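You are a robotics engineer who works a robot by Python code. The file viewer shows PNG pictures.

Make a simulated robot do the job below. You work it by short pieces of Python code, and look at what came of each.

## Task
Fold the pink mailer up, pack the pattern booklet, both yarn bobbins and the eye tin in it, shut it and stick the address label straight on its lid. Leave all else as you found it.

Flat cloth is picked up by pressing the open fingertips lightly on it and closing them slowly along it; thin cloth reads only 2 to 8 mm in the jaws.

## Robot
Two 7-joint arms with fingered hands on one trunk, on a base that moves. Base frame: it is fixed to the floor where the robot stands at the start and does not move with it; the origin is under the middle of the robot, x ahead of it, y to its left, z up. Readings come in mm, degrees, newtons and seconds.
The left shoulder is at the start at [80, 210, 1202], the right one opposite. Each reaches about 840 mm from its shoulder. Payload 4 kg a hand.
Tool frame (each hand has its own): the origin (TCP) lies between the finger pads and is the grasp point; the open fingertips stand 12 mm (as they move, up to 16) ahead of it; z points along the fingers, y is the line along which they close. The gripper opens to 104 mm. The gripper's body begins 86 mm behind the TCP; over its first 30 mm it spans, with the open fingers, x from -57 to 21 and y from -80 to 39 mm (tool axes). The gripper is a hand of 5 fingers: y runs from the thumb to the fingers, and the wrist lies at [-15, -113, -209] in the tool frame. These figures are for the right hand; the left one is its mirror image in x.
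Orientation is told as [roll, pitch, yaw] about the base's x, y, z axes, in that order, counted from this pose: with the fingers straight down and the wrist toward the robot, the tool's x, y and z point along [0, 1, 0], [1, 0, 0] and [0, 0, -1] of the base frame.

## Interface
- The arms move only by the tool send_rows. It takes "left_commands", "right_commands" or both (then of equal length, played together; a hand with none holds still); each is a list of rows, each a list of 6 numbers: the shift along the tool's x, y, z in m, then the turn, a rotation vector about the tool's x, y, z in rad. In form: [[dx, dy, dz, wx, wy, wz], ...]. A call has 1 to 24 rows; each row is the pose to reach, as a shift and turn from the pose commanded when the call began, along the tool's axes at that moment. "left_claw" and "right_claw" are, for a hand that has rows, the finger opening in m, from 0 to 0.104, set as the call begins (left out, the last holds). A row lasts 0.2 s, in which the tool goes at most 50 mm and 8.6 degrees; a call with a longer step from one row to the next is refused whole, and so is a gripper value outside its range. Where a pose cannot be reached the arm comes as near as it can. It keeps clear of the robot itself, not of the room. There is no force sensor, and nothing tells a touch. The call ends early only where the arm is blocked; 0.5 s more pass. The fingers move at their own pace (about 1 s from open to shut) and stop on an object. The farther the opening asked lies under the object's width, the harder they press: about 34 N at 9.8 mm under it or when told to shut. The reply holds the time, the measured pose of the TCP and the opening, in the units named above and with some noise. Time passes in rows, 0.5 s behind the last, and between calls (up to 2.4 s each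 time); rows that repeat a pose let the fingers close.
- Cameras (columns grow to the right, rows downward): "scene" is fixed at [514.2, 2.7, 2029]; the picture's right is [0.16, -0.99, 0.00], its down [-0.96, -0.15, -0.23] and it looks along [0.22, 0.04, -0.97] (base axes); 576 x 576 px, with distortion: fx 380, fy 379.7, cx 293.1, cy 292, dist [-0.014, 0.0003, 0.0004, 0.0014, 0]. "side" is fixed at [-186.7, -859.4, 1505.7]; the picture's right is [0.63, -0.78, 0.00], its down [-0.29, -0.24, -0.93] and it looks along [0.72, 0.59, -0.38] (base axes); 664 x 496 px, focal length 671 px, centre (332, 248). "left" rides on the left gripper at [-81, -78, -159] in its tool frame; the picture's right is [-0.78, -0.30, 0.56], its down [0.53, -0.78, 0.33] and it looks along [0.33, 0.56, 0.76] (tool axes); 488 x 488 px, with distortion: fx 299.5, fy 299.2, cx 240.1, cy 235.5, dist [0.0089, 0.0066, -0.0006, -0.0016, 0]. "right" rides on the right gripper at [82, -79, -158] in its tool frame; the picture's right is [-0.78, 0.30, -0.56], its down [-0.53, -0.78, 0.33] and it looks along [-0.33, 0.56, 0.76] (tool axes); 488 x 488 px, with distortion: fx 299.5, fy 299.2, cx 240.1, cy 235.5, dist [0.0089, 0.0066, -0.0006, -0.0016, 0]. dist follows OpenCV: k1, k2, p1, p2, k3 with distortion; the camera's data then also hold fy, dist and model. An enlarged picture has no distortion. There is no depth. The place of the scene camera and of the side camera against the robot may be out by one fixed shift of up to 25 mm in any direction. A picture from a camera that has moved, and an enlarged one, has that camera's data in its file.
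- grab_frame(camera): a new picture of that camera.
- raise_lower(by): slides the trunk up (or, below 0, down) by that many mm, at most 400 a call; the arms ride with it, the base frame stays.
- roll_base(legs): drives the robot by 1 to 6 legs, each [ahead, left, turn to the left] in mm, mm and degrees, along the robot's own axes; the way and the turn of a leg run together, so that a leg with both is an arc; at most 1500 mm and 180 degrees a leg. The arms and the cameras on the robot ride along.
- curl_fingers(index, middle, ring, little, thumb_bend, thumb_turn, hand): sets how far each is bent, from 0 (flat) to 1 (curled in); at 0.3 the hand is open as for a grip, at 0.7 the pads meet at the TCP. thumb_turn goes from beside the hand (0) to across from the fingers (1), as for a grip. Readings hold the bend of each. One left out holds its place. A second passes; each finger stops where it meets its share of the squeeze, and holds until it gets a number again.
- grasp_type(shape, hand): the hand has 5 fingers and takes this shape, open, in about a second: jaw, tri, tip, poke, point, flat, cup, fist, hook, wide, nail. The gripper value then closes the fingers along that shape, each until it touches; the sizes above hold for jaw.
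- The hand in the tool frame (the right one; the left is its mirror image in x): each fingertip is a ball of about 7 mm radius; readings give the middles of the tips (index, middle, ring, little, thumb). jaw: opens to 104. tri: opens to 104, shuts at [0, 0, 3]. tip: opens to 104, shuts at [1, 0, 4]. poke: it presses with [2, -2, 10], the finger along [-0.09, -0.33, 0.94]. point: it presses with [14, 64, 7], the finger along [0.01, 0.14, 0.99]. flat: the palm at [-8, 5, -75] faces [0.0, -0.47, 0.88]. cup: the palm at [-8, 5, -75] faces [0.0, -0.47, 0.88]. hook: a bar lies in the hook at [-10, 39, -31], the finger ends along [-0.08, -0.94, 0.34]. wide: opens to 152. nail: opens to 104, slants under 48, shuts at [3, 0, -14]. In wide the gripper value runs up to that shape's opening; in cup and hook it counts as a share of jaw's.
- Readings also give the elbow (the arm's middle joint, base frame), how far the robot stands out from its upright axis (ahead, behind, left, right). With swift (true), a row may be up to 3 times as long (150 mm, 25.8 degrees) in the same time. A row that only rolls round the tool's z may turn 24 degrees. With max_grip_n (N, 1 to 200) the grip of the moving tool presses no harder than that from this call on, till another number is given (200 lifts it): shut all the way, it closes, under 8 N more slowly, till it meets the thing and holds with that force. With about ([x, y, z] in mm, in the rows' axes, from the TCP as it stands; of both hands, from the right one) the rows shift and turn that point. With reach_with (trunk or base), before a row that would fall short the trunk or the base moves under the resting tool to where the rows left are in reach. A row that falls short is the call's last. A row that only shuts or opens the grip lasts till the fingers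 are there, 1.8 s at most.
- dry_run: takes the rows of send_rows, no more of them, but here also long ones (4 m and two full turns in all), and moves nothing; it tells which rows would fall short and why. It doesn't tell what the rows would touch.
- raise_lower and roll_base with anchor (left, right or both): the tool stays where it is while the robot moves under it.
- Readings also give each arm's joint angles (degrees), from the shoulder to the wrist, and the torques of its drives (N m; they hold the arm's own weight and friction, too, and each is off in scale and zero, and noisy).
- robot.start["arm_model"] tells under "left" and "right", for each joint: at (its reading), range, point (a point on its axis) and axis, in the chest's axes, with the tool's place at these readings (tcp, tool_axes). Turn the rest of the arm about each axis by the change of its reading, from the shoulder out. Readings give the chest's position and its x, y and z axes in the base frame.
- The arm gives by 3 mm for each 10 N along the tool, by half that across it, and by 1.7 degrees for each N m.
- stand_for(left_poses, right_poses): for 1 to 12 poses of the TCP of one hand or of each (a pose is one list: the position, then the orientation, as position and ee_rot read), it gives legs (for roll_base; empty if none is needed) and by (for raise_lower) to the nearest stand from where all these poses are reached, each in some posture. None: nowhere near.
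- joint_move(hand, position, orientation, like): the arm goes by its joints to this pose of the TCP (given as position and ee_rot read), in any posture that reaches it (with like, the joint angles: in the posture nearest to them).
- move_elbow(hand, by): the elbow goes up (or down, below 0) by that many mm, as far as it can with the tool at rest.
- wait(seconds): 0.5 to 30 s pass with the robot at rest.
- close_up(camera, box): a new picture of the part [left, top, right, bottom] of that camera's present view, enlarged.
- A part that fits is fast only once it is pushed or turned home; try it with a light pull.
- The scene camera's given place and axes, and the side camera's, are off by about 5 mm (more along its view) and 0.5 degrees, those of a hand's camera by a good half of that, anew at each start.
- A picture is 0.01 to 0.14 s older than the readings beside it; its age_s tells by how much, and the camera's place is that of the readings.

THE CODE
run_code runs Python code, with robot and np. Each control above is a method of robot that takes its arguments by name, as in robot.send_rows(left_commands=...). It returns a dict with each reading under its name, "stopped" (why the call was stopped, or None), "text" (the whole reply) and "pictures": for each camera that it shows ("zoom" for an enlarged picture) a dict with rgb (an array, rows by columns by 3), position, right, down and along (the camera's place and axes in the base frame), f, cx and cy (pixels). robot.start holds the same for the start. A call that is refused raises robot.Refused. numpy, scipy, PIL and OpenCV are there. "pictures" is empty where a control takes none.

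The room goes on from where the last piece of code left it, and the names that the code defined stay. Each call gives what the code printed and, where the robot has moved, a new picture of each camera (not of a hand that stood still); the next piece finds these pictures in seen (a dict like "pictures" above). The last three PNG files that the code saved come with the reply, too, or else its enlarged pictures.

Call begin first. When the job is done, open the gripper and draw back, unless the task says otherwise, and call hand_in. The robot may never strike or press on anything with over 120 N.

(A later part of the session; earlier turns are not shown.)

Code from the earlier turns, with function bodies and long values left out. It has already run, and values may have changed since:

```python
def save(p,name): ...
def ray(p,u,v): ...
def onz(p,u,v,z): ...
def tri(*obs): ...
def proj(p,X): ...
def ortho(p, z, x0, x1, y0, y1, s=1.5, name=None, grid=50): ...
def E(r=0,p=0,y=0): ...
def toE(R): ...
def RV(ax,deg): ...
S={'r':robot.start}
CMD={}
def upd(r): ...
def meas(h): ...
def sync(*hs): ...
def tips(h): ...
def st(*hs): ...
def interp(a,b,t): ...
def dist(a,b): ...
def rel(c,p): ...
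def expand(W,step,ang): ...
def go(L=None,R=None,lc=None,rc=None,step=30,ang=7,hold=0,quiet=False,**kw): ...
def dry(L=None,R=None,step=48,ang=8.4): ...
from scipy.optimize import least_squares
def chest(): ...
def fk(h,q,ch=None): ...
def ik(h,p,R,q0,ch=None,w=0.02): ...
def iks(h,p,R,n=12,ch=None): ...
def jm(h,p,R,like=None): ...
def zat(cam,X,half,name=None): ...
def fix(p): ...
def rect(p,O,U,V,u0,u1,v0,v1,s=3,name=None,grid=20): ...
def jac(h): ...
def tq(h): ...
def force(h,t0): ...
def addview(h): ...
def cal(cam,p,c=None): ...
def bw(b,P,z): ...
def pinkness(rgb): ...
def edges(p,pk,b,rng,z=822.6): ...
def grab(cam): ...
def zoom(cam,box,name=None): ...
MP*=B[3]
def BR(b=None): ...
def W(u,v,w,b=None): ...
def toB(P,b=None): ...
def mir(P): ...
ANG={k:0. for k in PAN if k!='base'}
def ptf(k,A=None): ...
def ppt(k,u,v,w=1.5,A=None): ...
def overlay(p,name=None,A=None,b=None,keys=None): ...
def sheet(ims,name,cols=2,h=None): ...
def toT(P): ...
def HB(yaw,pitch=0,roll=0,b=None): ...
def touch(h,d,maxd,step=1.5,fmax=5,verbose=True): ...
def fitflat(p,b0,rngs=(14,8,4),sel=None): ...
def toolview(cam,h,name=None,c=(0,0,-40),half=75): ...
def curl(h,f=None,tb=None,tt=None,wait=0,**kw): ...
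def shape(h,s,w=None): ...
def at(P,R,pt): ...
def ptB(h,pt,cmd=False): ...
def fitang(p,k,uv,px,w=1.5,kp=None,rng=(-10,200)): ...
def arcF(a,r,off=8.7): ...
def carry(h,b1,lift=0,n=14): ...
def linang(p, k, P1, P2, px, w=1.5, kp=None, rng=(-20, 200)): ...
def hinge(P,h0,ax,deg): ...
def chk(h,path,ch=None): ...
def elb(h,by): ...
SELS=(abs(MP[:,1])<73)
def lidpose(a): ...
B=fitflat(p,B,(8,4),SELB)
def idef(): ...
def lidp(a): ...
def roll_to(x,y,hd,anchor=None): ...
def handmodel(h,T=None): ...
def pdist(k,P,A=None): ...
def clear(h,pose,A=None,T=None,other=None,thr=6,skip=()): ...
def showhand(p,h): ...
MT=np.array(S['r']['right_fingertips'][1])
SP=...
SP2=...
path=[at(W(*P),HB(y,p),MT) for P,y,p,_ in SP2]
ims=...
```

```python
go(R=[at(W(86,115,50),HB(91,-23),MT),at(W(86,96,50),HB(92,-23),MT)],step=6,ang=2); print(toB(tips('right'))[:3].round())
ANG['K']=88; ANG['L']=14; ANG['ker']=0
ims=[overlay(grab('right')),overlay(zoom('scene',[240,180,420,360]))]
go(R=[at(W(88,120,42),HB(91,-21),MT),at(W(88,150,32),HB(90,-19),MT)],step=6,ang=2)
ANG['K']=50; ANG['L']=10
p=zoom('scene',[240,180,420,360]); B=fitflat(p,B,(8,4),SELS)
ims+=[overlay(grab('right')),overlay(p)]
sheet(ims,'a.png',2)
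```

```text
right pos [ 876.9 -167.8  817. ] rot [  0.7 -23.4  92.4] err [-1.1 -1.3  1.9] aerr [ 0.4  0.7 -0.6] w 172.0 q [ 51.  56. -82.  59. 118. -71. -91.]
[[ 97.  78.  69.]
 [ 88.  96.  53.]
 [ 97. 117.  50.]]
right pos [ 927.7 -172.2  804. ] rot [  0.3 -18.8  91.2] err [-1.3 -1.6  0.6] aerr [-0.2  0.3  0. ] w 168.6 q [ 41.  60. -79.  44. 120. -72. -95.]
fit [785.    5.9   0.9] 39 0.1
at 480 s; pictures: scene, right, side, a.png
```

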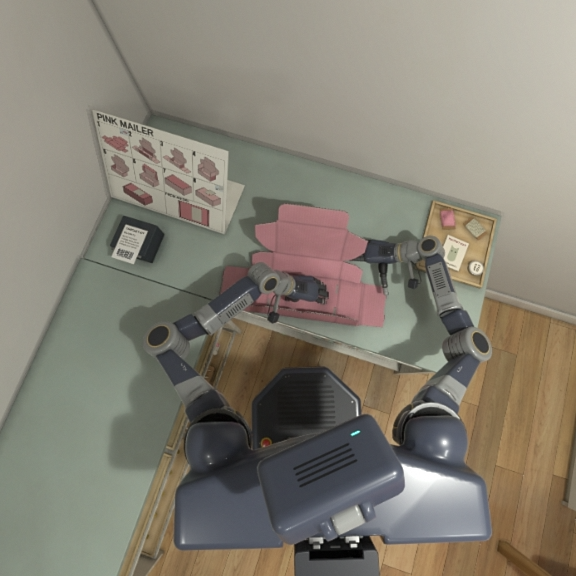

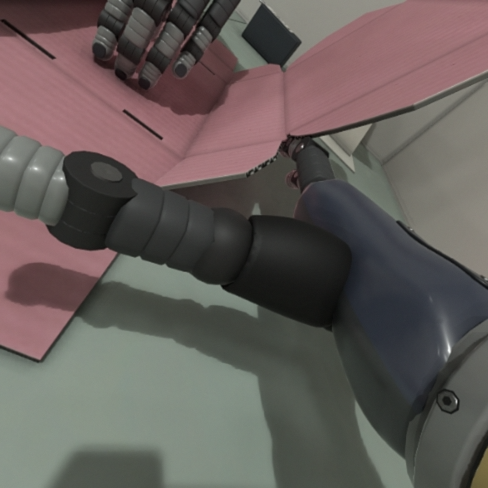

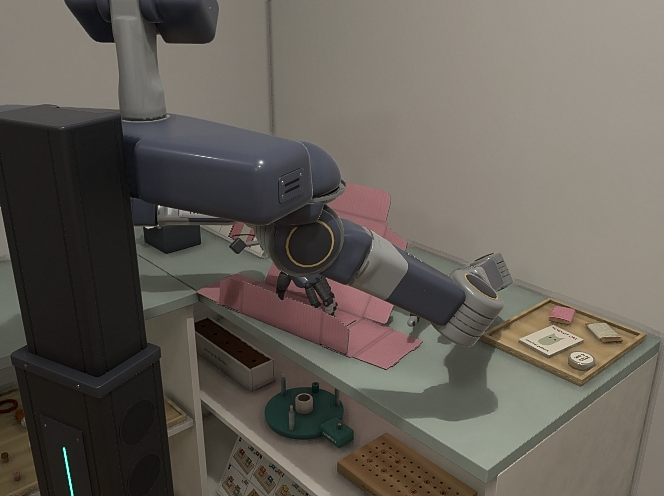

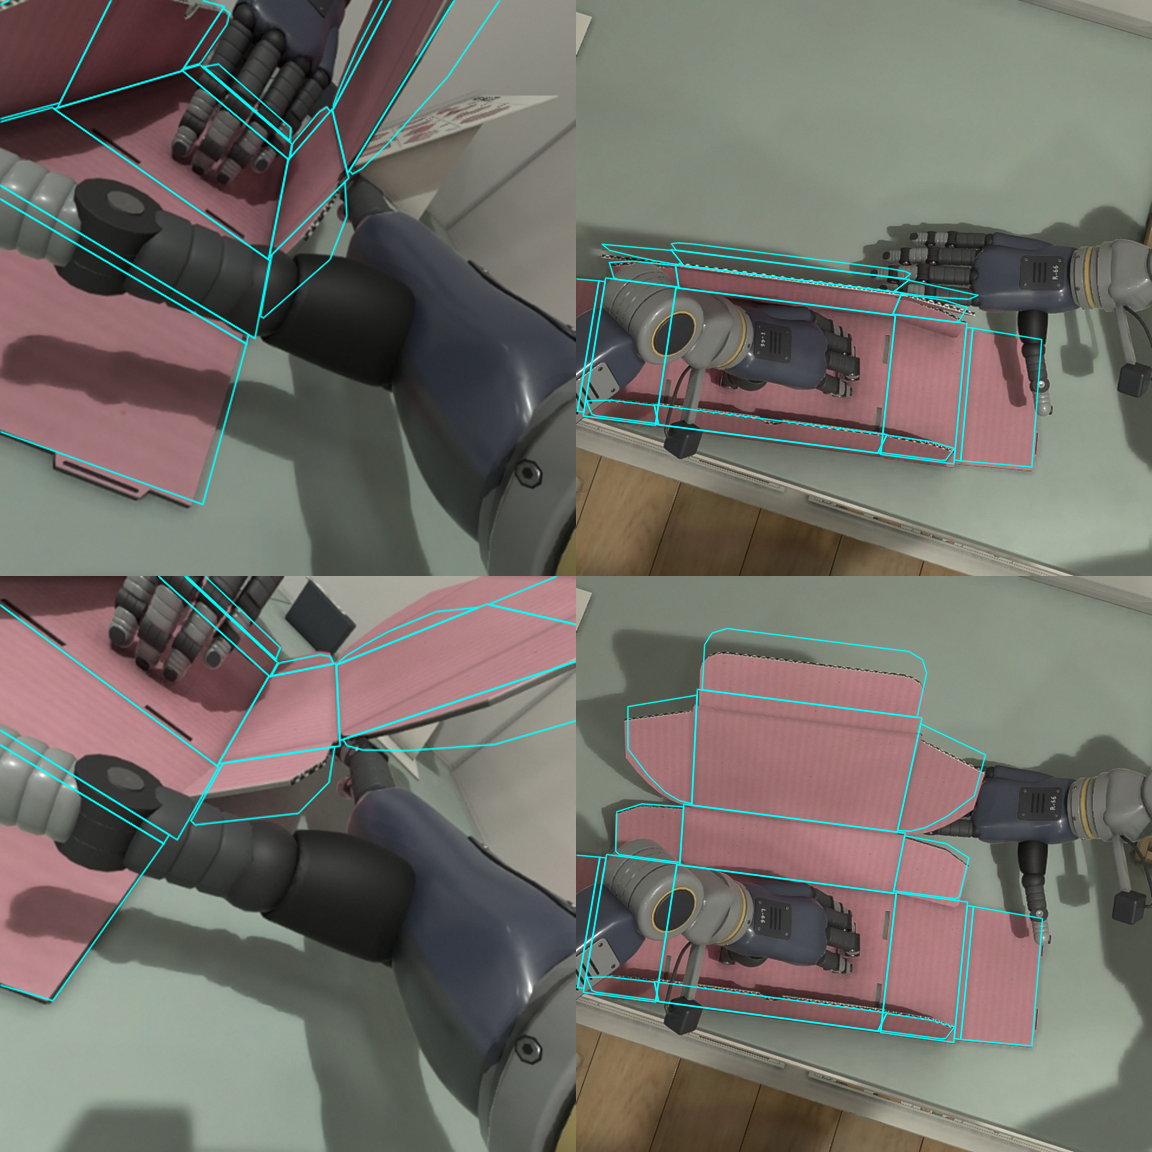

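```python
ANG.update(K=50,L=17,ker=8,wr=3)
go(R=at(W(88,160,28),HB(90,-17),MT),step=6,ang=2,quiet=True)
go(L=[(W(10,-15,20),HB(-85,-1)),(W(0,-20,130),HB(-85,-1)),(W(20,-90,150),HB(-10,0))])
curl('left',f=[0.1,0.14,0.1,0],tb=.3,tt=.97,wait=.5); ML=np.array(S['r']['left_fingertips'][1])
for pit,v in ((0,0),(3,0),(0,10)):
    P=at(W(55,v,10),HB(-5,pit),ML)
    for K,L in ((110,17),(133,0),(133,-10)): print(pit,v,K,L,clear('left',P,{**ANG,'K':K,'L':L},skip=['base']))
chk('left',[P])
for K,P in ((120,(86,70,46)),(133,(86,60,38))): print(clear('right',at(W(*P),HB(92,-20),MT),{**ANG,'K':K,'L':-5},other=at(W(55,0,10),HB(-5,0),ML)))
```

```text
left pos [694.4 -15.4 969.2] rot [ 0.1 -0.2 -9.4] err [-0.9  0.1 -0.5] aerr [ 0.1 -0.2 -0.3] w 99.9 q [ 25.  84. -88. 127.  49. -90.  80.]
left [0.11, 0.14, 0.1, 0.01, 0.25, 0.96] [[-9.4, 83.3, -10.7], [10.9, 85.6, -4.0], [31.6, 85.8, -12.6], [53.6, 74.7, -34.1], [-5.5, -60.2, 1.8]]
0 0 110 17 table:thumb -3, F:idxP 3
0 0 133 0 table:thumb -3, F:idxP 3
0 0 133 -10 table:thumb -3, F:idxP 3
3 0 110 17 table:mid 3
3 0 133 0 table:mid 3, T:wrist 5
3 0 133 -10 table:mid 3
0 10 110 17 table:thumb -3
0 10 133 0 table:thumb -3, L:litP 3
0 10 133 -10 table:thumb -3
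left [ 24.  37. -94. 111.   5. -89.  63.] e 0.0 mg 26 elbow [-243. -262.  124.]
K:idx 1, L:idx 2, ker:idx 6, wr:idx 4
K:idx 3, L:idx 6
at 489 s; pictures: scene, right, left, side
```

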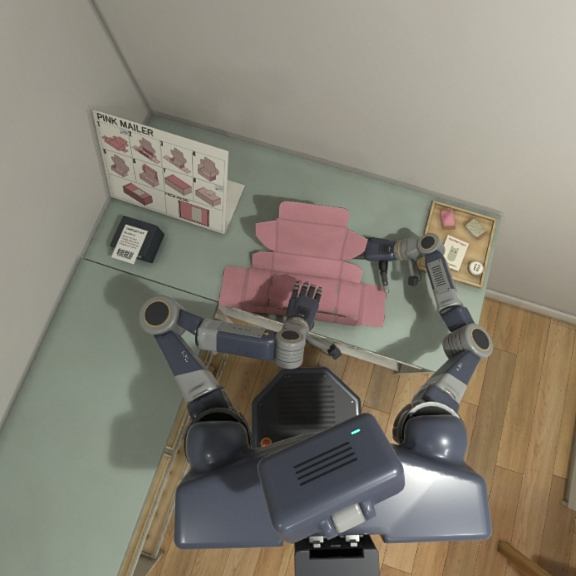

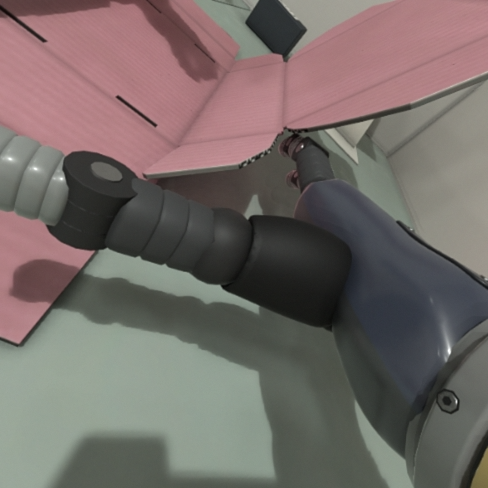

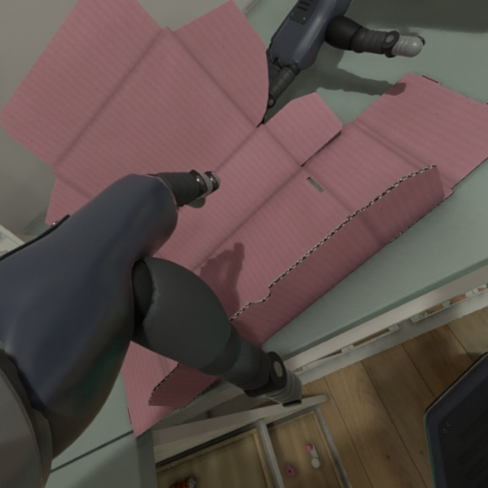

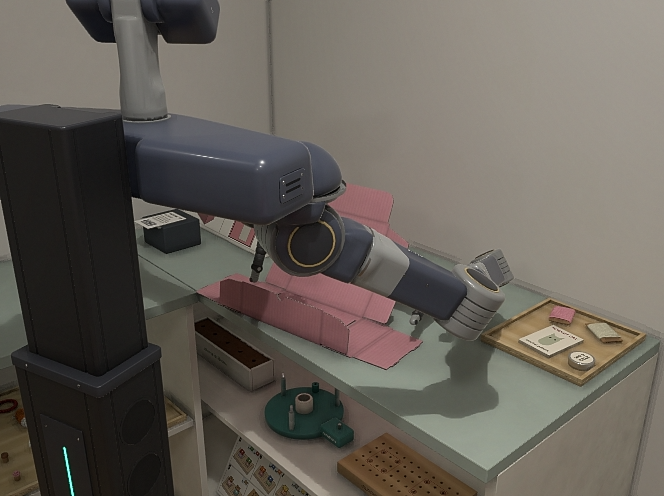

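```python
curl('left',f=[0.2,0.15,0.21,0.1],tb=.62,tt=.97,wait=.5); ML=np.array(S['r']['left_fingertips'][1])
Rh=HB(-3,3)
print(clear('left',at(W(55,8,10),Rh,ML),{**ANG,'K':133,'L':-5},skip=['base']))
go(L=[at(W(55,8,110),Rh,ML),at(W(55,8,16),Rh,ML)]); print(toB(tips('left')))
touch('left',[0,0,-1],16,step=2,fmax=8); print(toB(tips('left')),S['r']['left_fingertips'],toB(S['r']['left_elbow']))
sheet([overlay(grab('left')),overlay(zat('side',W(60,-40,40),60))],'a.png')
```

```text
left [0.19, 0.15, 0.21, 0.1, 0.33, 0.99] [[-8.0, 72.8, -4.7], [11.3, 85.3, -3.2], [29.1, 72.9, -4.1], [49.4, 71.4, -29.5], [-1.8, -31.2, 5.9]]
table:thumb -0
left pos [706.3 -57.1 836. ] rot [-0.1  2.9 -2.4] err [-1.9  0.  -1. ] aerr [-0.1 -0.1 -0.3] w 91.3 q [  14.   70. -107.  111.   30.  -83.   94.]
[[  74.    -7.3   17.3]
 [  55.4    6.2   15.2]
 [  36.9   -5.1   16.7]
 [  16.6   -4.1   42.1]
 [  61.7 -111.2   12. ]]
left touch after 12.5 f [ 1.1 -0.8  9.5] cmd [ 61.8 -77.8   4.8] meas [ 62.2 -76.8   8.9]
[[  75.5   -3.8   10.9]
 [  56.2    7.6    7.5]
 [  36.7   -3.1   12.1]
 [  17.    -2.    36.7]
 [  59.4 -119.     4.6]] [[-9.2, 73.5, -3.8], [10.7, 83.9, -0.6], [29.6, 72.0, -4.9], [49.4, 71.4, -29.5], [0.4, -42.2, 5.3]] [-257.  -154.8  260.1]
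at 497 s; pictures: scene, left, side, a.png
```

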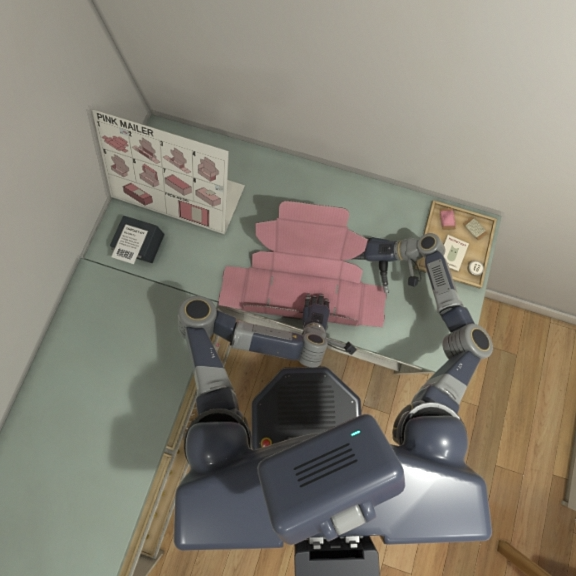

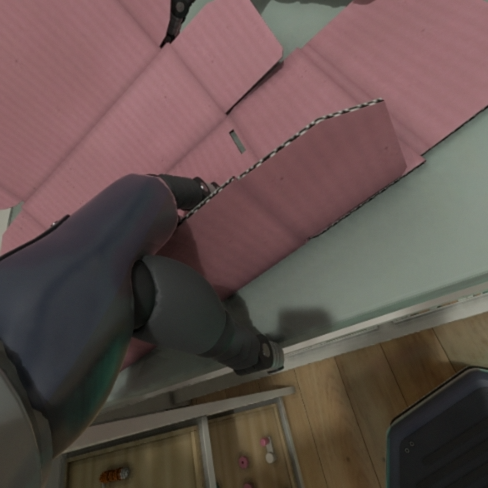

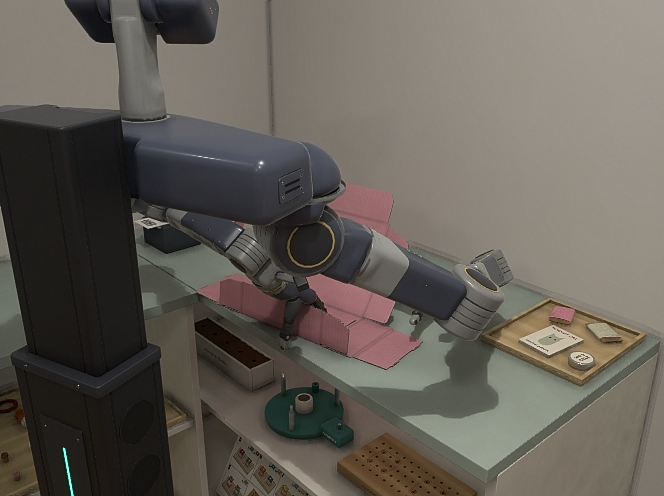

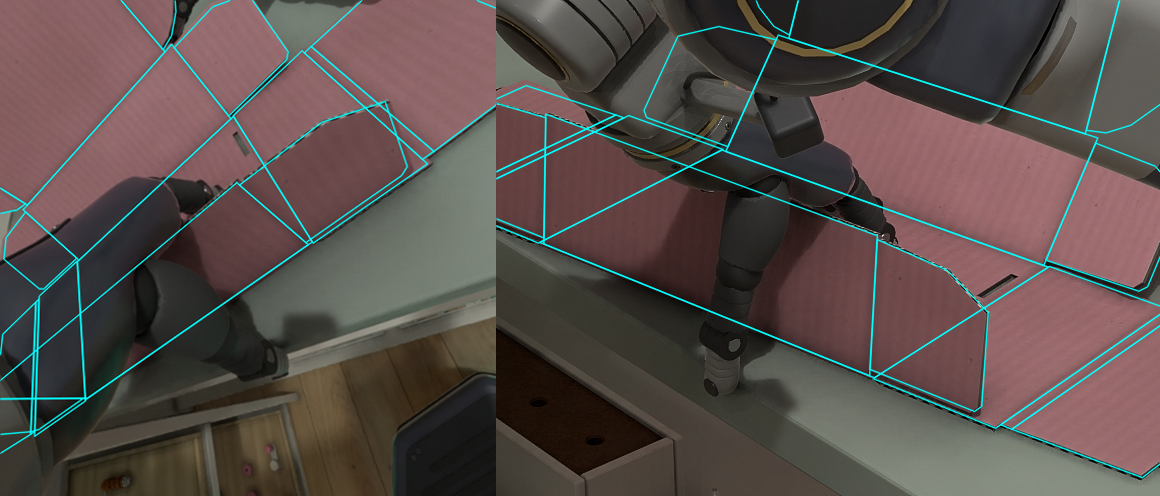

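```python
curl('left',tb=.25,wait=.3); st('left')
def kpose(th,s=60):
    t=np.radians(th); return at(W(86,71.9+s*np.cos(t)+9*np.sin(t)+18,max(1.5+s*np.sin(t)-9*np.cos(t)-15,28)),HB(91,-20),MT)
go(R=[kpose(a) for a in range(52,112,6)]+[kpose(112)],step=6,ang=2)
ANG.update(K=112,L=15); ims=[overlay(grab('right'))]
go(R=[kpose(a) for a in range(116,134,4)]+[kpose(134)],step=6,ang=2,hold=2); print(toB(tips('right'))[:3].round())
ANG.update(K=134,L=-3); ims+=[overlay(grab('right')),overlay(zat('side',W(60,0,60),90))]
sheet(ims,'a.png',3)
```

```text
Traceback (most recent call last):
  File "code64", line 1, in <module>
    curl('left',tb=.25,wait=.3); st('left')
    ~~~~^^^^^^^^^^^^^^^^^^^^^^^
  File "code25", line 9, in curl
    if wait: r=upd(robot.wait(seconds=wait))
                   ~~~~~~~~~~^^^^^^^^^^^^^^
Refused: 0.3 is not a number from 0.5 to 30
at 498 s; pictures: scene, left, side
```

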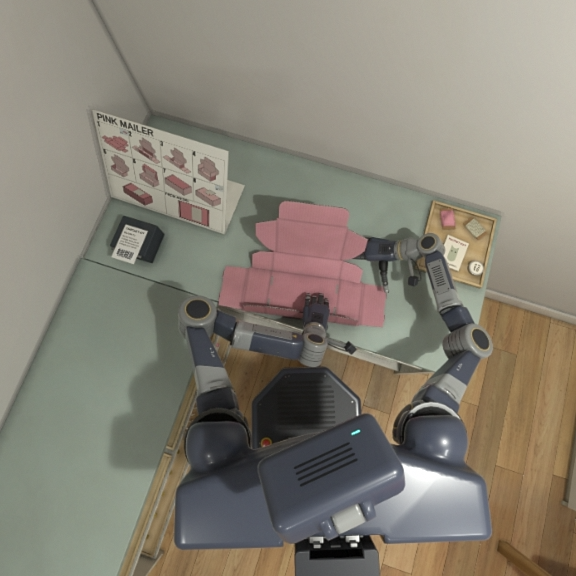

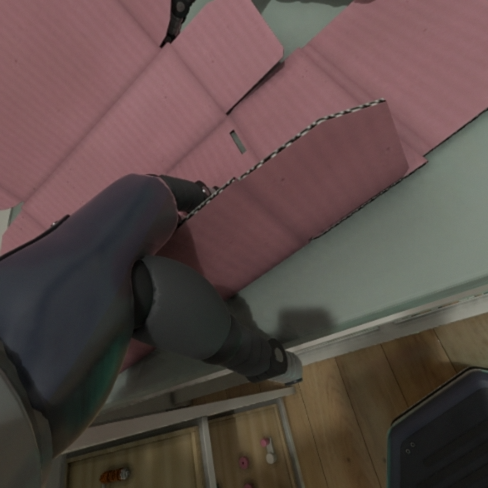

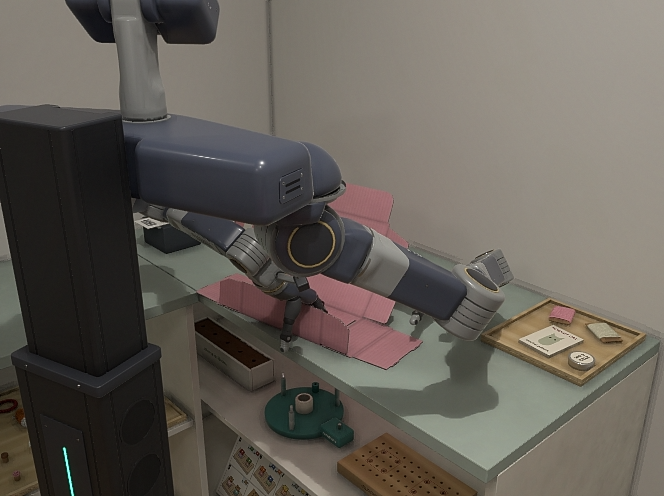

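```python
st('left'); print(toB(tips('left')))
def kpose(th,s=60):
    t=np.radians(th); return at(W(86,71.9+s*np.cos(t)+9*np.sin(t)+18,max(1.5+s*np.sin(t)-9*np.cos(t)-15,28)),HB(91,-20),MT)
go(R=[kpose(a) for a in range(52,112,6)]+[kpose(112)],step=6,ang=2)
ANG.update(K=112,L=15); ims=[overlay(grab('right'))]
go(R=[kpose(a) for a in range(116,134,4)]+[kpose(134)],step=6,ang=2,hold=2); print(toB(tips('right'))[:3].round())
ANG.update(K=134,L=-3); ims+=[overlay(grab('right')),overlay(zat('side',W(60,0,60),90))]
sheet(ims,'a.png',3)
```

```text
left pos [708.3 -57.3 827.4] rot [ 0.2  1.3 -2.3] err [ 0.1 -0.2  2.9] aerr [ 0.1 -1.7 -0.2] w 108.2 q [  14.   69. -109.  110.   27.  -83.   95.]
[[  73.7   -7.2    8.6]
 [  55.3    7.     7.9]
 [  36.7   -4.4   11.3]
 [  16.8   -3.    35.7]
 [  67.5 -130.6    5.3]]
right pos [ 853.  -172.   815.3] rot [  0.8 -20.1  91. ] err [-0.9 -1.4 -0. ] aerr [ 0.1  0.8 -0.7] w 170.7 q [ 58.  55. -86.  69. 114. -67. -85.]
right pos [ 831.8 -171.5  805.7] rot [  0.7 -20.2  91.2] err [-1.  -0.5 -0. ] aerr [ 0.2  0.7 -0.5] w 170.6 q [ 62.  53. -90.  73. 113. -66. -85.]
[[95. 35. 61.]
 [87. 55. 37.]
 [97. 75. 34.]]
at 506 s; pictures: scene, right, side, a.png
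```

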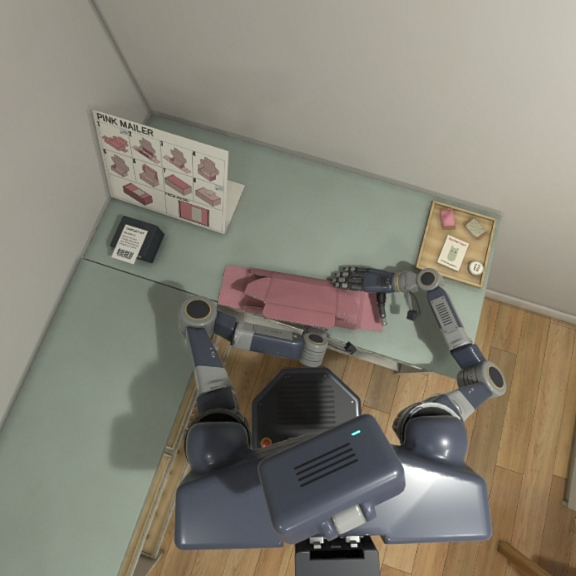

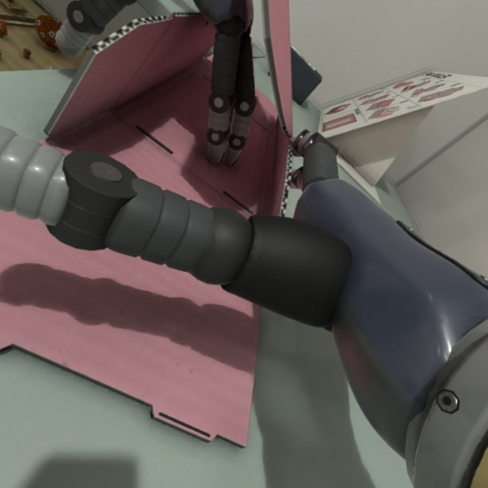

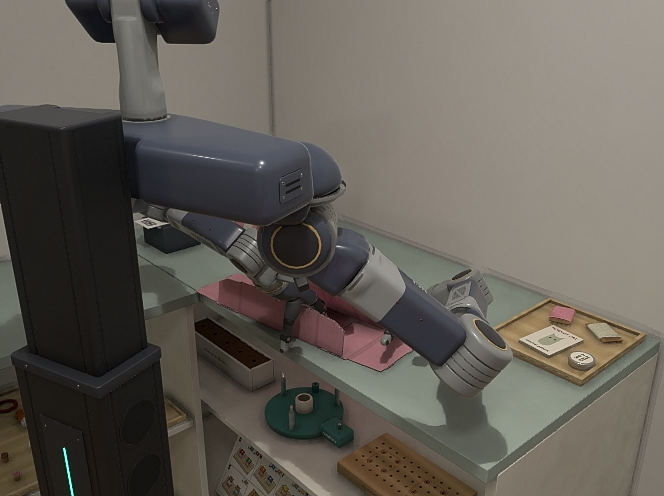

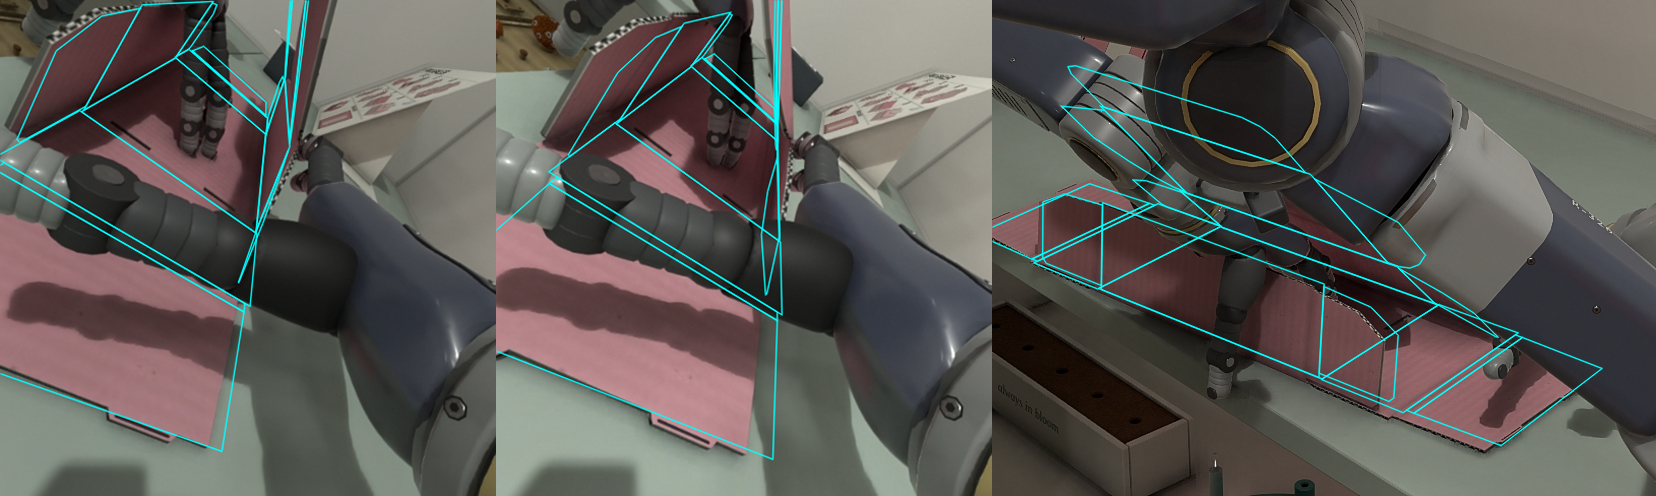

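```python
SELI=(abs(MP[:,0])>190)
p=zoom('scene',[210,230,400,360]); B=fitflat(p,B+[-6,0,-2],(14,8,4),SELI)
ANG.update(K=118,L=5)
pr=grab('right'); sheet([overlay(p),overlay(zoom('right',[150,0,400,250])),overlay(grab('left'))],'a.png',3)
```

```text
fit [778.7   7.4  -0.9] 39 0.2
at 506 s; pictures: a.png
```

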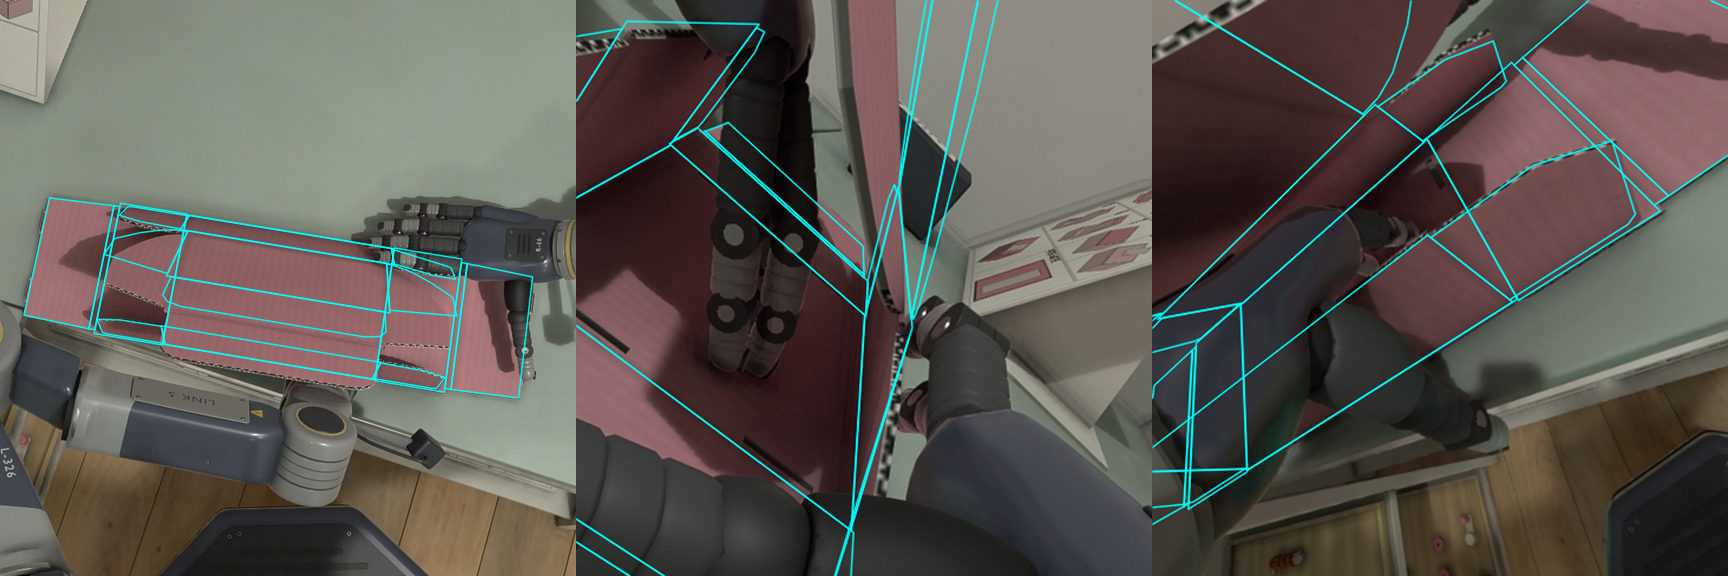

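```python
p,R=CMD['left']; go(L=(p+[0,0,-4],R)); print(toB(tips('left'))[:3])
p,R=CMD['right']; go(R=(p+BR()@[0,-14,-10],R),step=3,hold=2); print(toB(tips('right'))[:3].round())
p=zoom('scene',[210,230,400,360]); B=fitflat(p,B,(14,8,4),SELI)
ANG.update(K=135,L=0)
sheet([overlay(p),overlay(zoom('right',[150,0,400,250])),overlay(grab('left'))],'a.png',3)
```

```text
left pos [708.4 -57.8 825. ] rot [ 0.1  1.1 -2.1] err [ 0.2 -0.7  4.5] aerr [ 0.  -1.9 -0. ] w 111.1 q [  14.   68. -110.  110.   26.  -82.   96.]
[[75.7  4.4  8.3]
 [58.6 15.5  8.8]
 [38.7  4.7  9. ]]
right pos [ 819.7 -172.8  797.8] rot [  0.9 -20.7  90. ] err [ 0.9 -2.1  2.1] aerr [ 0.7  0.9 -1.6] w 170.1 q [ 65.  51. -91.  75. 111. -65. -85.]
[[98. 33. 56.]
 [89. 53. 33.]
 [98. 74. 27.]]
fit [778.6   7.3  -0.9] 38 0.14
at 509 s; pictures: scene, right, side, a.png
```

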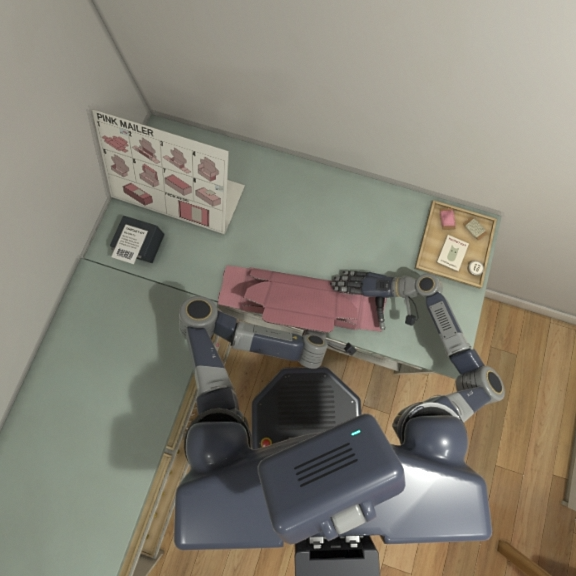

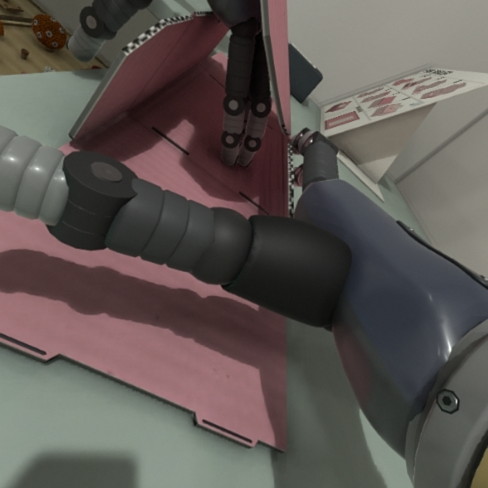

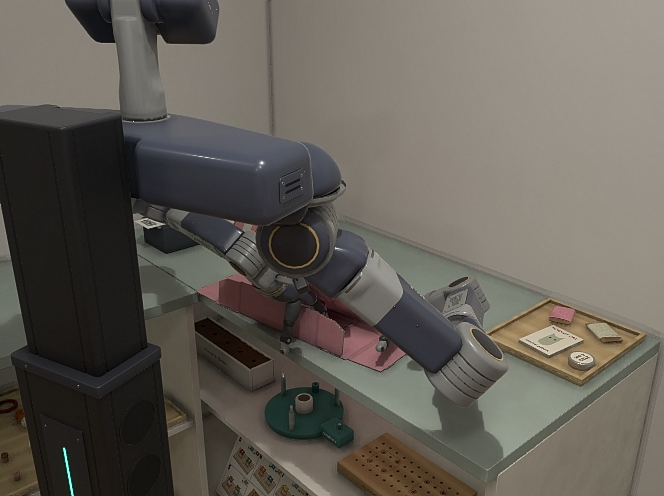

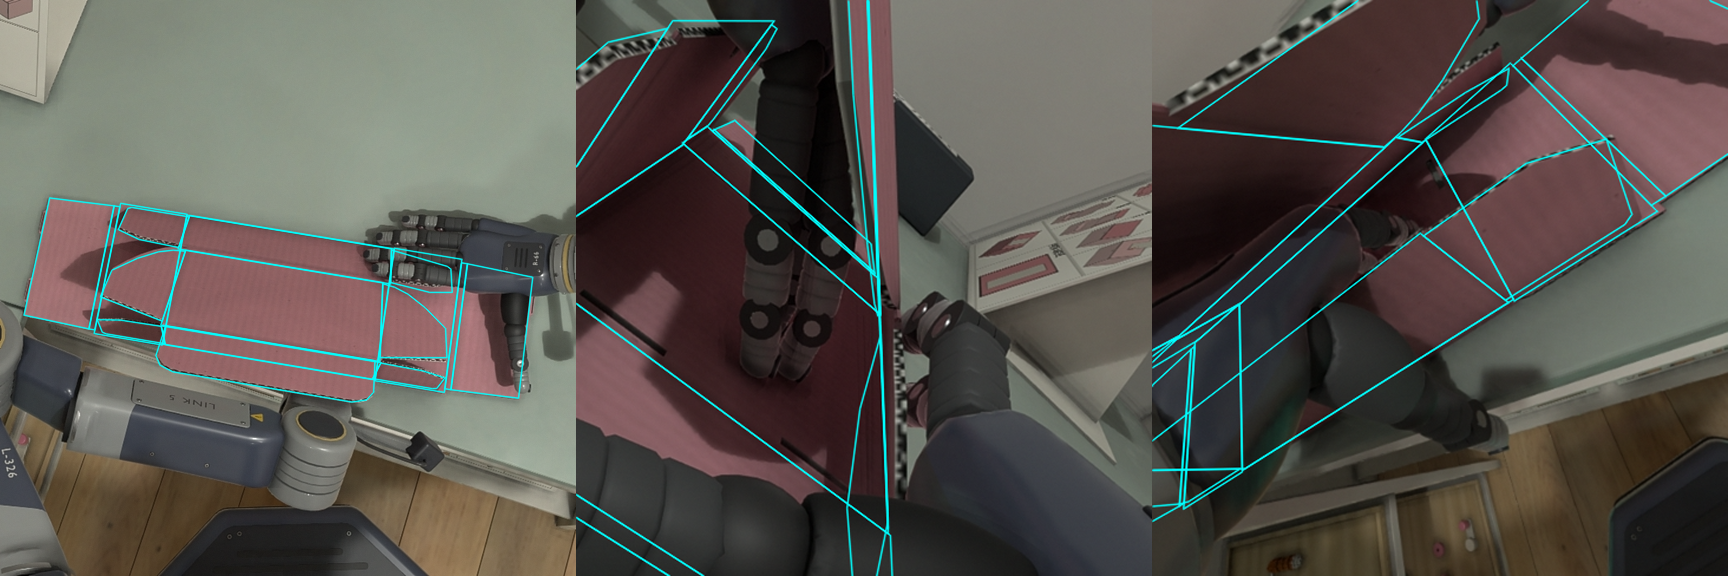

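```python
p,R=CMD['right']; go(R=(p+BR()@[0,-7,-6],R),step=3,hold=2); print(toB(tips('right'))[:3].round())
ims=[overlay(zoom('right',[150,0,400,250]))]
go(R=[kpose(a) for a in range(134,66,-8)],step=8,ang=2)
ANG.update(K=90,L=15)
p=zoom('scene',[210,210,400,360]); B=fitflat(p,B,(8,4),SELI)
sheet(ims+[overlay(p),overlay(grab('right'))],'a.png',3)
```

```text
right pos [ 811.  -172.9  793.4] rot [  1.1 -21.   90.5] err [-0.8 -2.3  3.7] aerr [ 1.   1.1 -1. ] w 171.9 q [ 66.  50. -92.  76. 111. -65. -86.]
[[98. 27. 53.]
 [85. 49. 33.]
 [98. 65. 23.]]
right pos [ 883.8 -173.8  809.4] rot [  0.  -20.1  90.3] err [-1.1 -1.7 -0.2] aerr [0.1 0.  0.2] w 165.3 q [ 52.  56. -83.  61. 116. -68. -89.]
fit [779.3   6.2  -1.3] 50 0.35
at 515 s; pictures: scene, right, side, a.png
```

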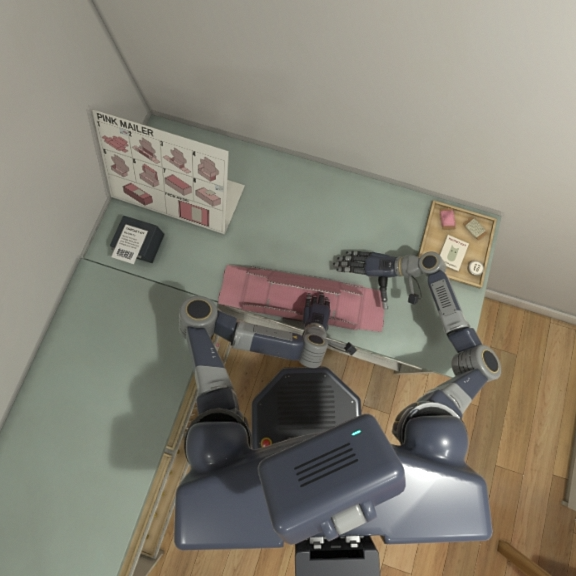

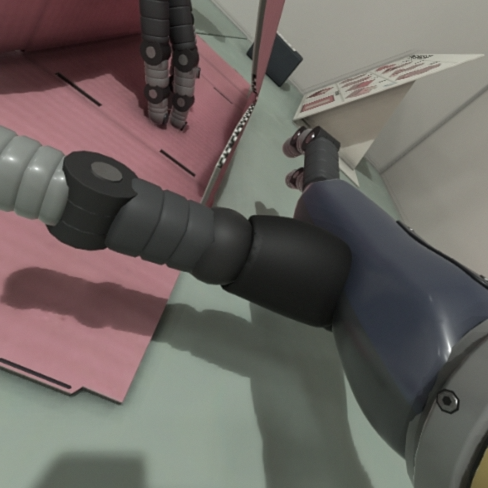

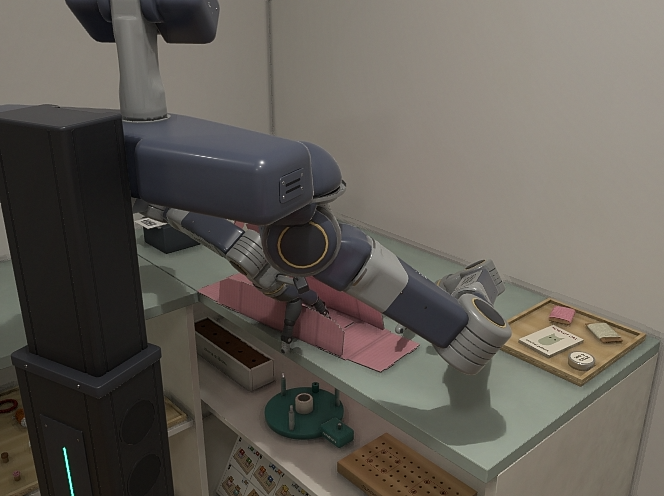

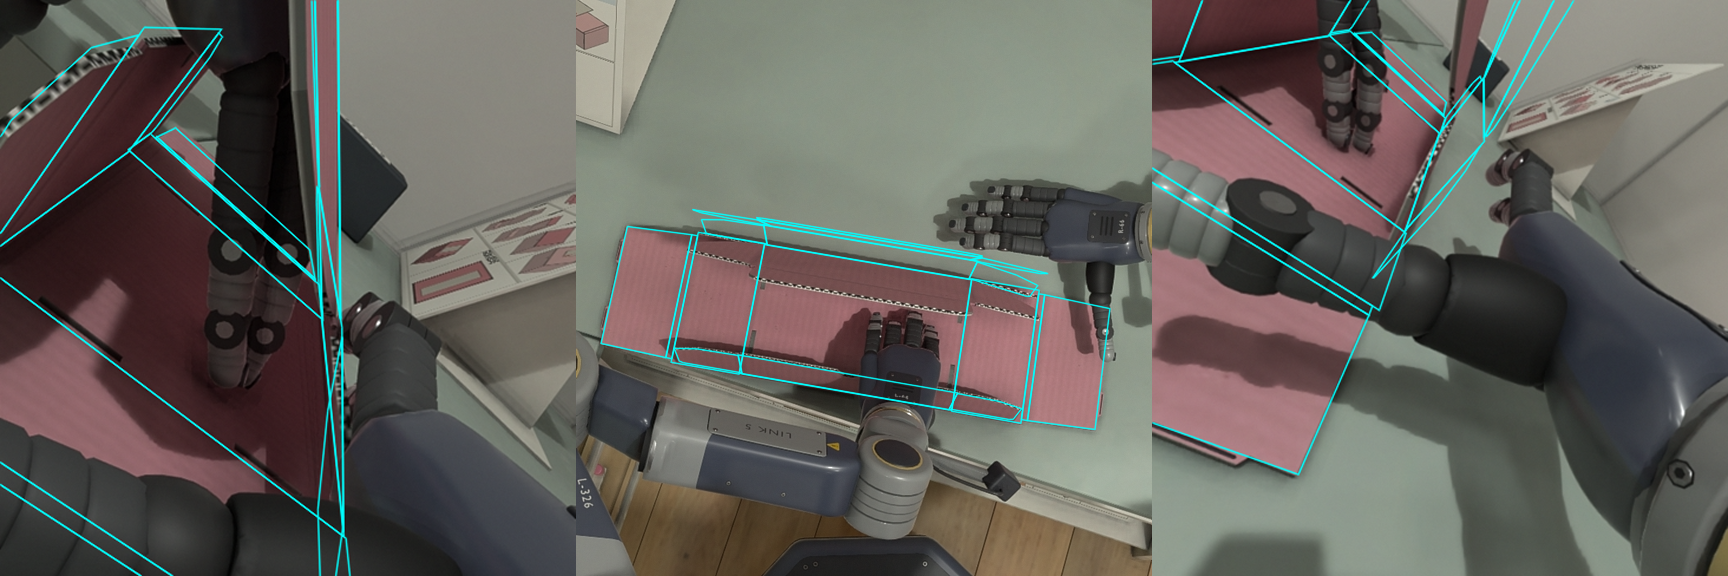

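```python
def fitp(obs,keys=(),pose=False,w=1.5,show=True):
    # obs: (picture, panel, (u,v), pixel) or (picture, panel, ((u1,v1),(u2,v2)), pixel on that edge)
    global B
    x0=[ANG[k] for k in keys]+(list(B) if pose else [])
    def f(x):
        A={**ANG,**dict(zip(keys,x))}; b=x[len(keys):] if pose else B; o=[]
        for p,k,uv,px in obs:
            if np.ndim(uv)==1: o+=list(proj(p,W(*ppt(k,*uv,w,A),b))-px)
            else:
                Q=proj(p,np.array([W(*ppt(k,*q,w,A),b) for q in uv])).T; t=(Q[1]-Q[0])/np.linalg.norm(Q[1]-Q[0]); d=np.array(px)-Q[0]; o.append(t[0]*d[1]-t[1]*d[0])
        return np.r_[o,(x-np.array(x0))*.01]
    s=least_squares(f,np.array(x0,float),loss='soft_l1',f_scale=2)
    ANG.update(dict(zip(keys,map(float,s.x))))
    if pose: B=s.x[len(keys):].copy()
    if show: print({k:round(ANG[k],1) for k in keys},B,'res',s.fun[:-len(x0)].round(1))
pr=grab('right')
fitp([(pr,'K',(111.5,146),(253,93)),(p,'T',((-80,354.5),(80,354.5)),(860-576,297)),(p,'L',(-103.5,286.5),(751-576,263))],['K','L'])
def lidR(phi):
    f=np.radians(phi); return BR()@np.c_[[0,np.cos(f),np.sin(f)],[0,np.sin(f),-np.cos(f)],[-1,0,0]]
def wingpose(K,L,u=138,v=238): return (W(*ppt('L',u,v,1.5,{**ANG,'K':K,'L':L})),lidR(K+L))
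seq=[(103,17),(90,0),(80,-20),(75,-45)]
chk('right',[(wingpose(103,17)[0]+BR()@[70,0,0],lidR(120))]+[wingpose(*s) for s in seq])
sheet([overlay(p),overlay(pr)],'a.png')
```

```text
{'K': 106.9, 'L': 6.5} [779.3   6.2  -1.3] res [-0.6  7.4  1.  -2.   1.5]
right [ -9.  -4.  43.  92. 110. -80. -28.] e 0.0 mg 35 elbow [ 302. -358.   64.]
right [ 29.  -7.  -6.  96. 108. -69. -33.] e 0.0 mg 46 elbow [ 287. -375.   67.]
right [ 29.   3.  -9. 100.  83. -62.  15.] e 0.0 mg 47 elbow [ 304. -326.   62.]
right [ 47.  21. -37.  93.  71. -64.  58.] e 0.0 mg 51 elbow [ 367. -251.   77.]
right [ 50.  43. -55.  75.  83. -66.  85.] e 0.0 mg 49 elbow [ 437. -177.  135.]
at 515 s; pictures: a.png
```

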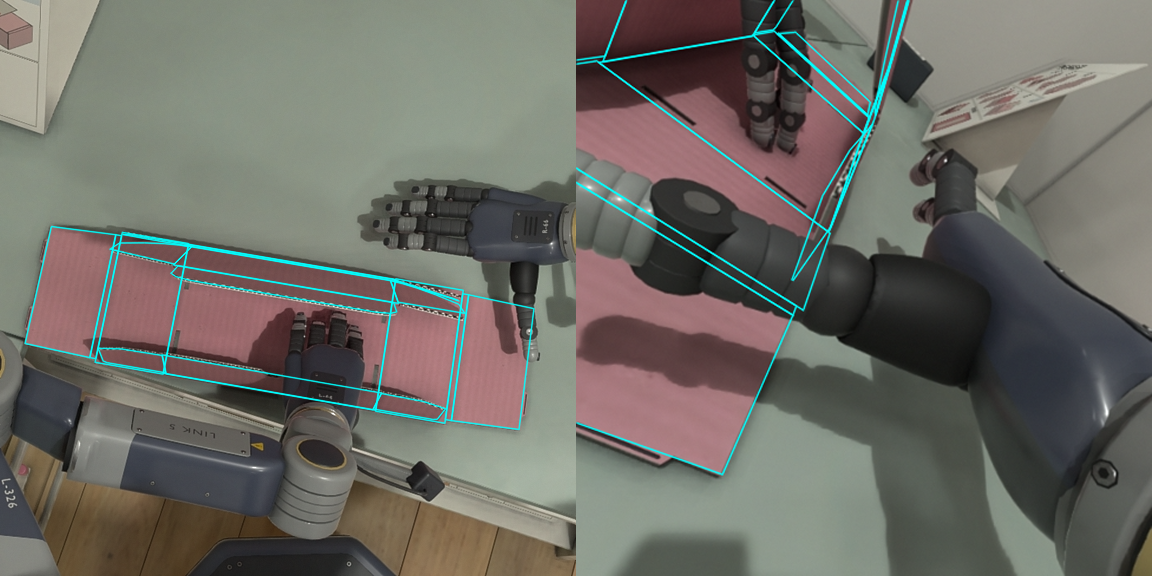

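```python
ANG.update(K=105.5,L=9)
go(R=[at(W(200,110,70),HB(88,-20),MT),at(W(235,80,150),HB(80,-15),MT)])
r=upd(robot.raise_lower(by=70,anchor='both')); sync('right'); st('left'); print(r['chest position'])
shape('right','jaw',64)
P0=wingpose(105.5,9); Pa=(P0[0]+BR()@[85,0,0],P0[1])
print(clear('right',P0,other=CMD['left'])); _=dry(R=[Pa,P0,wingpose(90,0),wingpose(80,-20),wingpose(75,-45)])
```

```text
right pos [ 823.  -322.8  930.1] rot [ -0.1 -14.9  78.9] err [-1.3 -0.9  2.1] aerr [-0.1 -0.1  0.1] w 165.3 q [ 83.  68. -83.  86. 117. -76. -72.]
left pos [709.8 -60.1 825.2] rot [ 0.   0.6 -2.5] err [ 1.6 -3.   4.7] aerr [-0.1 -2.4 -0.4] w 110.5 q [  13.   62. -118.  101.   17.  -74.   99.]
[338.1, -95.7, 1252.2]
right jaw [[6.5, 38.2, 4.3], [-10.9, 38.9, 3.9], [-26.9, 40.0, 0.5], [-42.7, 42.0, -11.6], [-0.1, -39.4, 3.8]]

every row is in reach
right fingertips at the last pose, as now bent (base frame): [[971.0, -131.0, 905.0], [956.0, -131.0, 897.0], [943.0, -135.0, 888.0], [930.0, -146.0, 878.0], [927.0, -131.0, 970.0]]
at 523 s; pictures: scene, right, side
```

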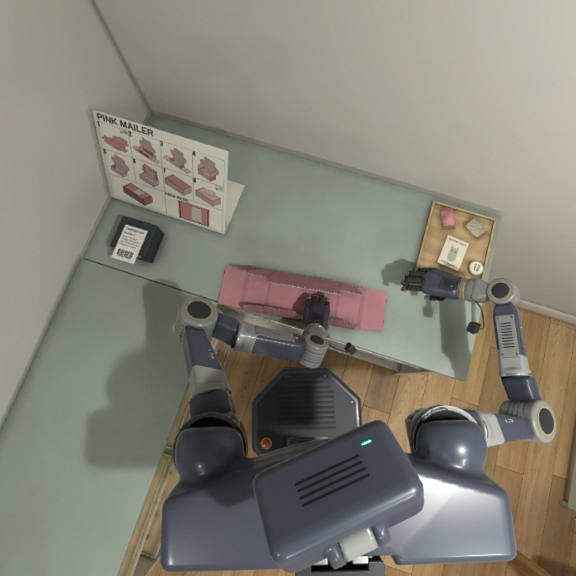

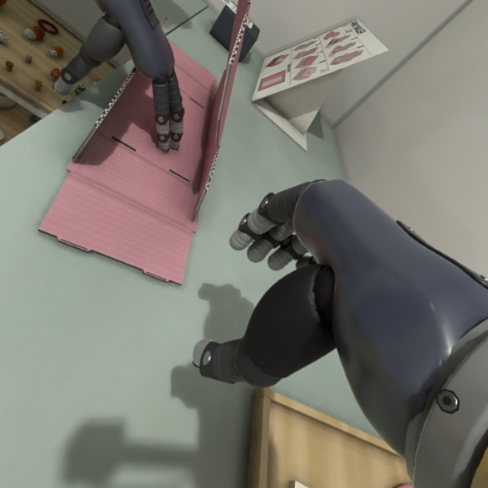

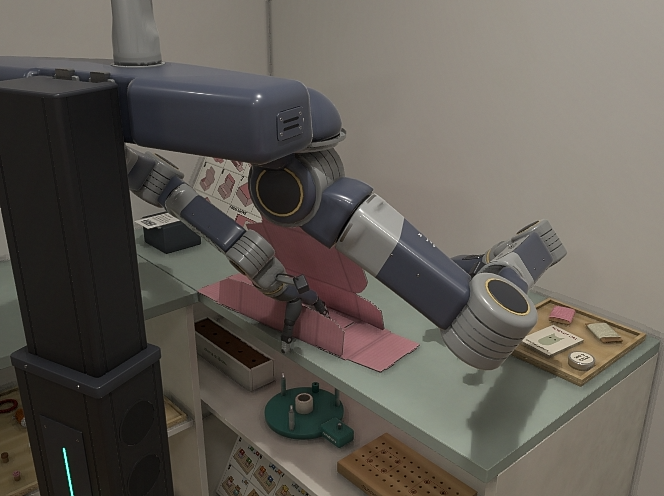

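```python
go(R=(W(260,30,190),interp(CMD['right'],Pa,.55)[1])); print(toB(S['r']['right_elbow']))
go(R=Pa); print(toB(S['r']['right_elbow']))
go(R=P0,step=15); print(toB(S['r']['right_elbow']))
sheet([overlay(grab('right')),overlay(zoom('scene',[230,200,410,380]))],'a.png')
```

```text
right pos [ 803.4 -254.7 1009.2] rot [ 47.4 -35.5  37.2] err [-0.1 -0.3 -0.5] aerr [0.2 0.1 0.1] w 62.2 q [ 91.  48. -87.  82. 133. -72. -54.]
[ 522.2 -301.5  232.8]
right pos [ 789.9 -216.7  974.7] rot [ 89.8 -24.3  -1.2] err [ 0.9 -0.9  0.3] aerr [-0.2  0.2 -0. ] w 62.2 q [ 107.   39. -117.   80.  164.  -59.  -60.]
[ 491.8 -354.4  203.9]
right pos [ 791.2 -131.6  973.9] rot [ 89.7 -24.3  -1. ] err [ 0.3 -0.8 -0.5] aerr [-0.3  0.2  0.2] w 62.2 q [ 105.   31. -121.   85.  161.  -48.  -65.]
[ 462.5 -342.9  181.6]
at 529 s; pictures: scene, right, side, a.png
```

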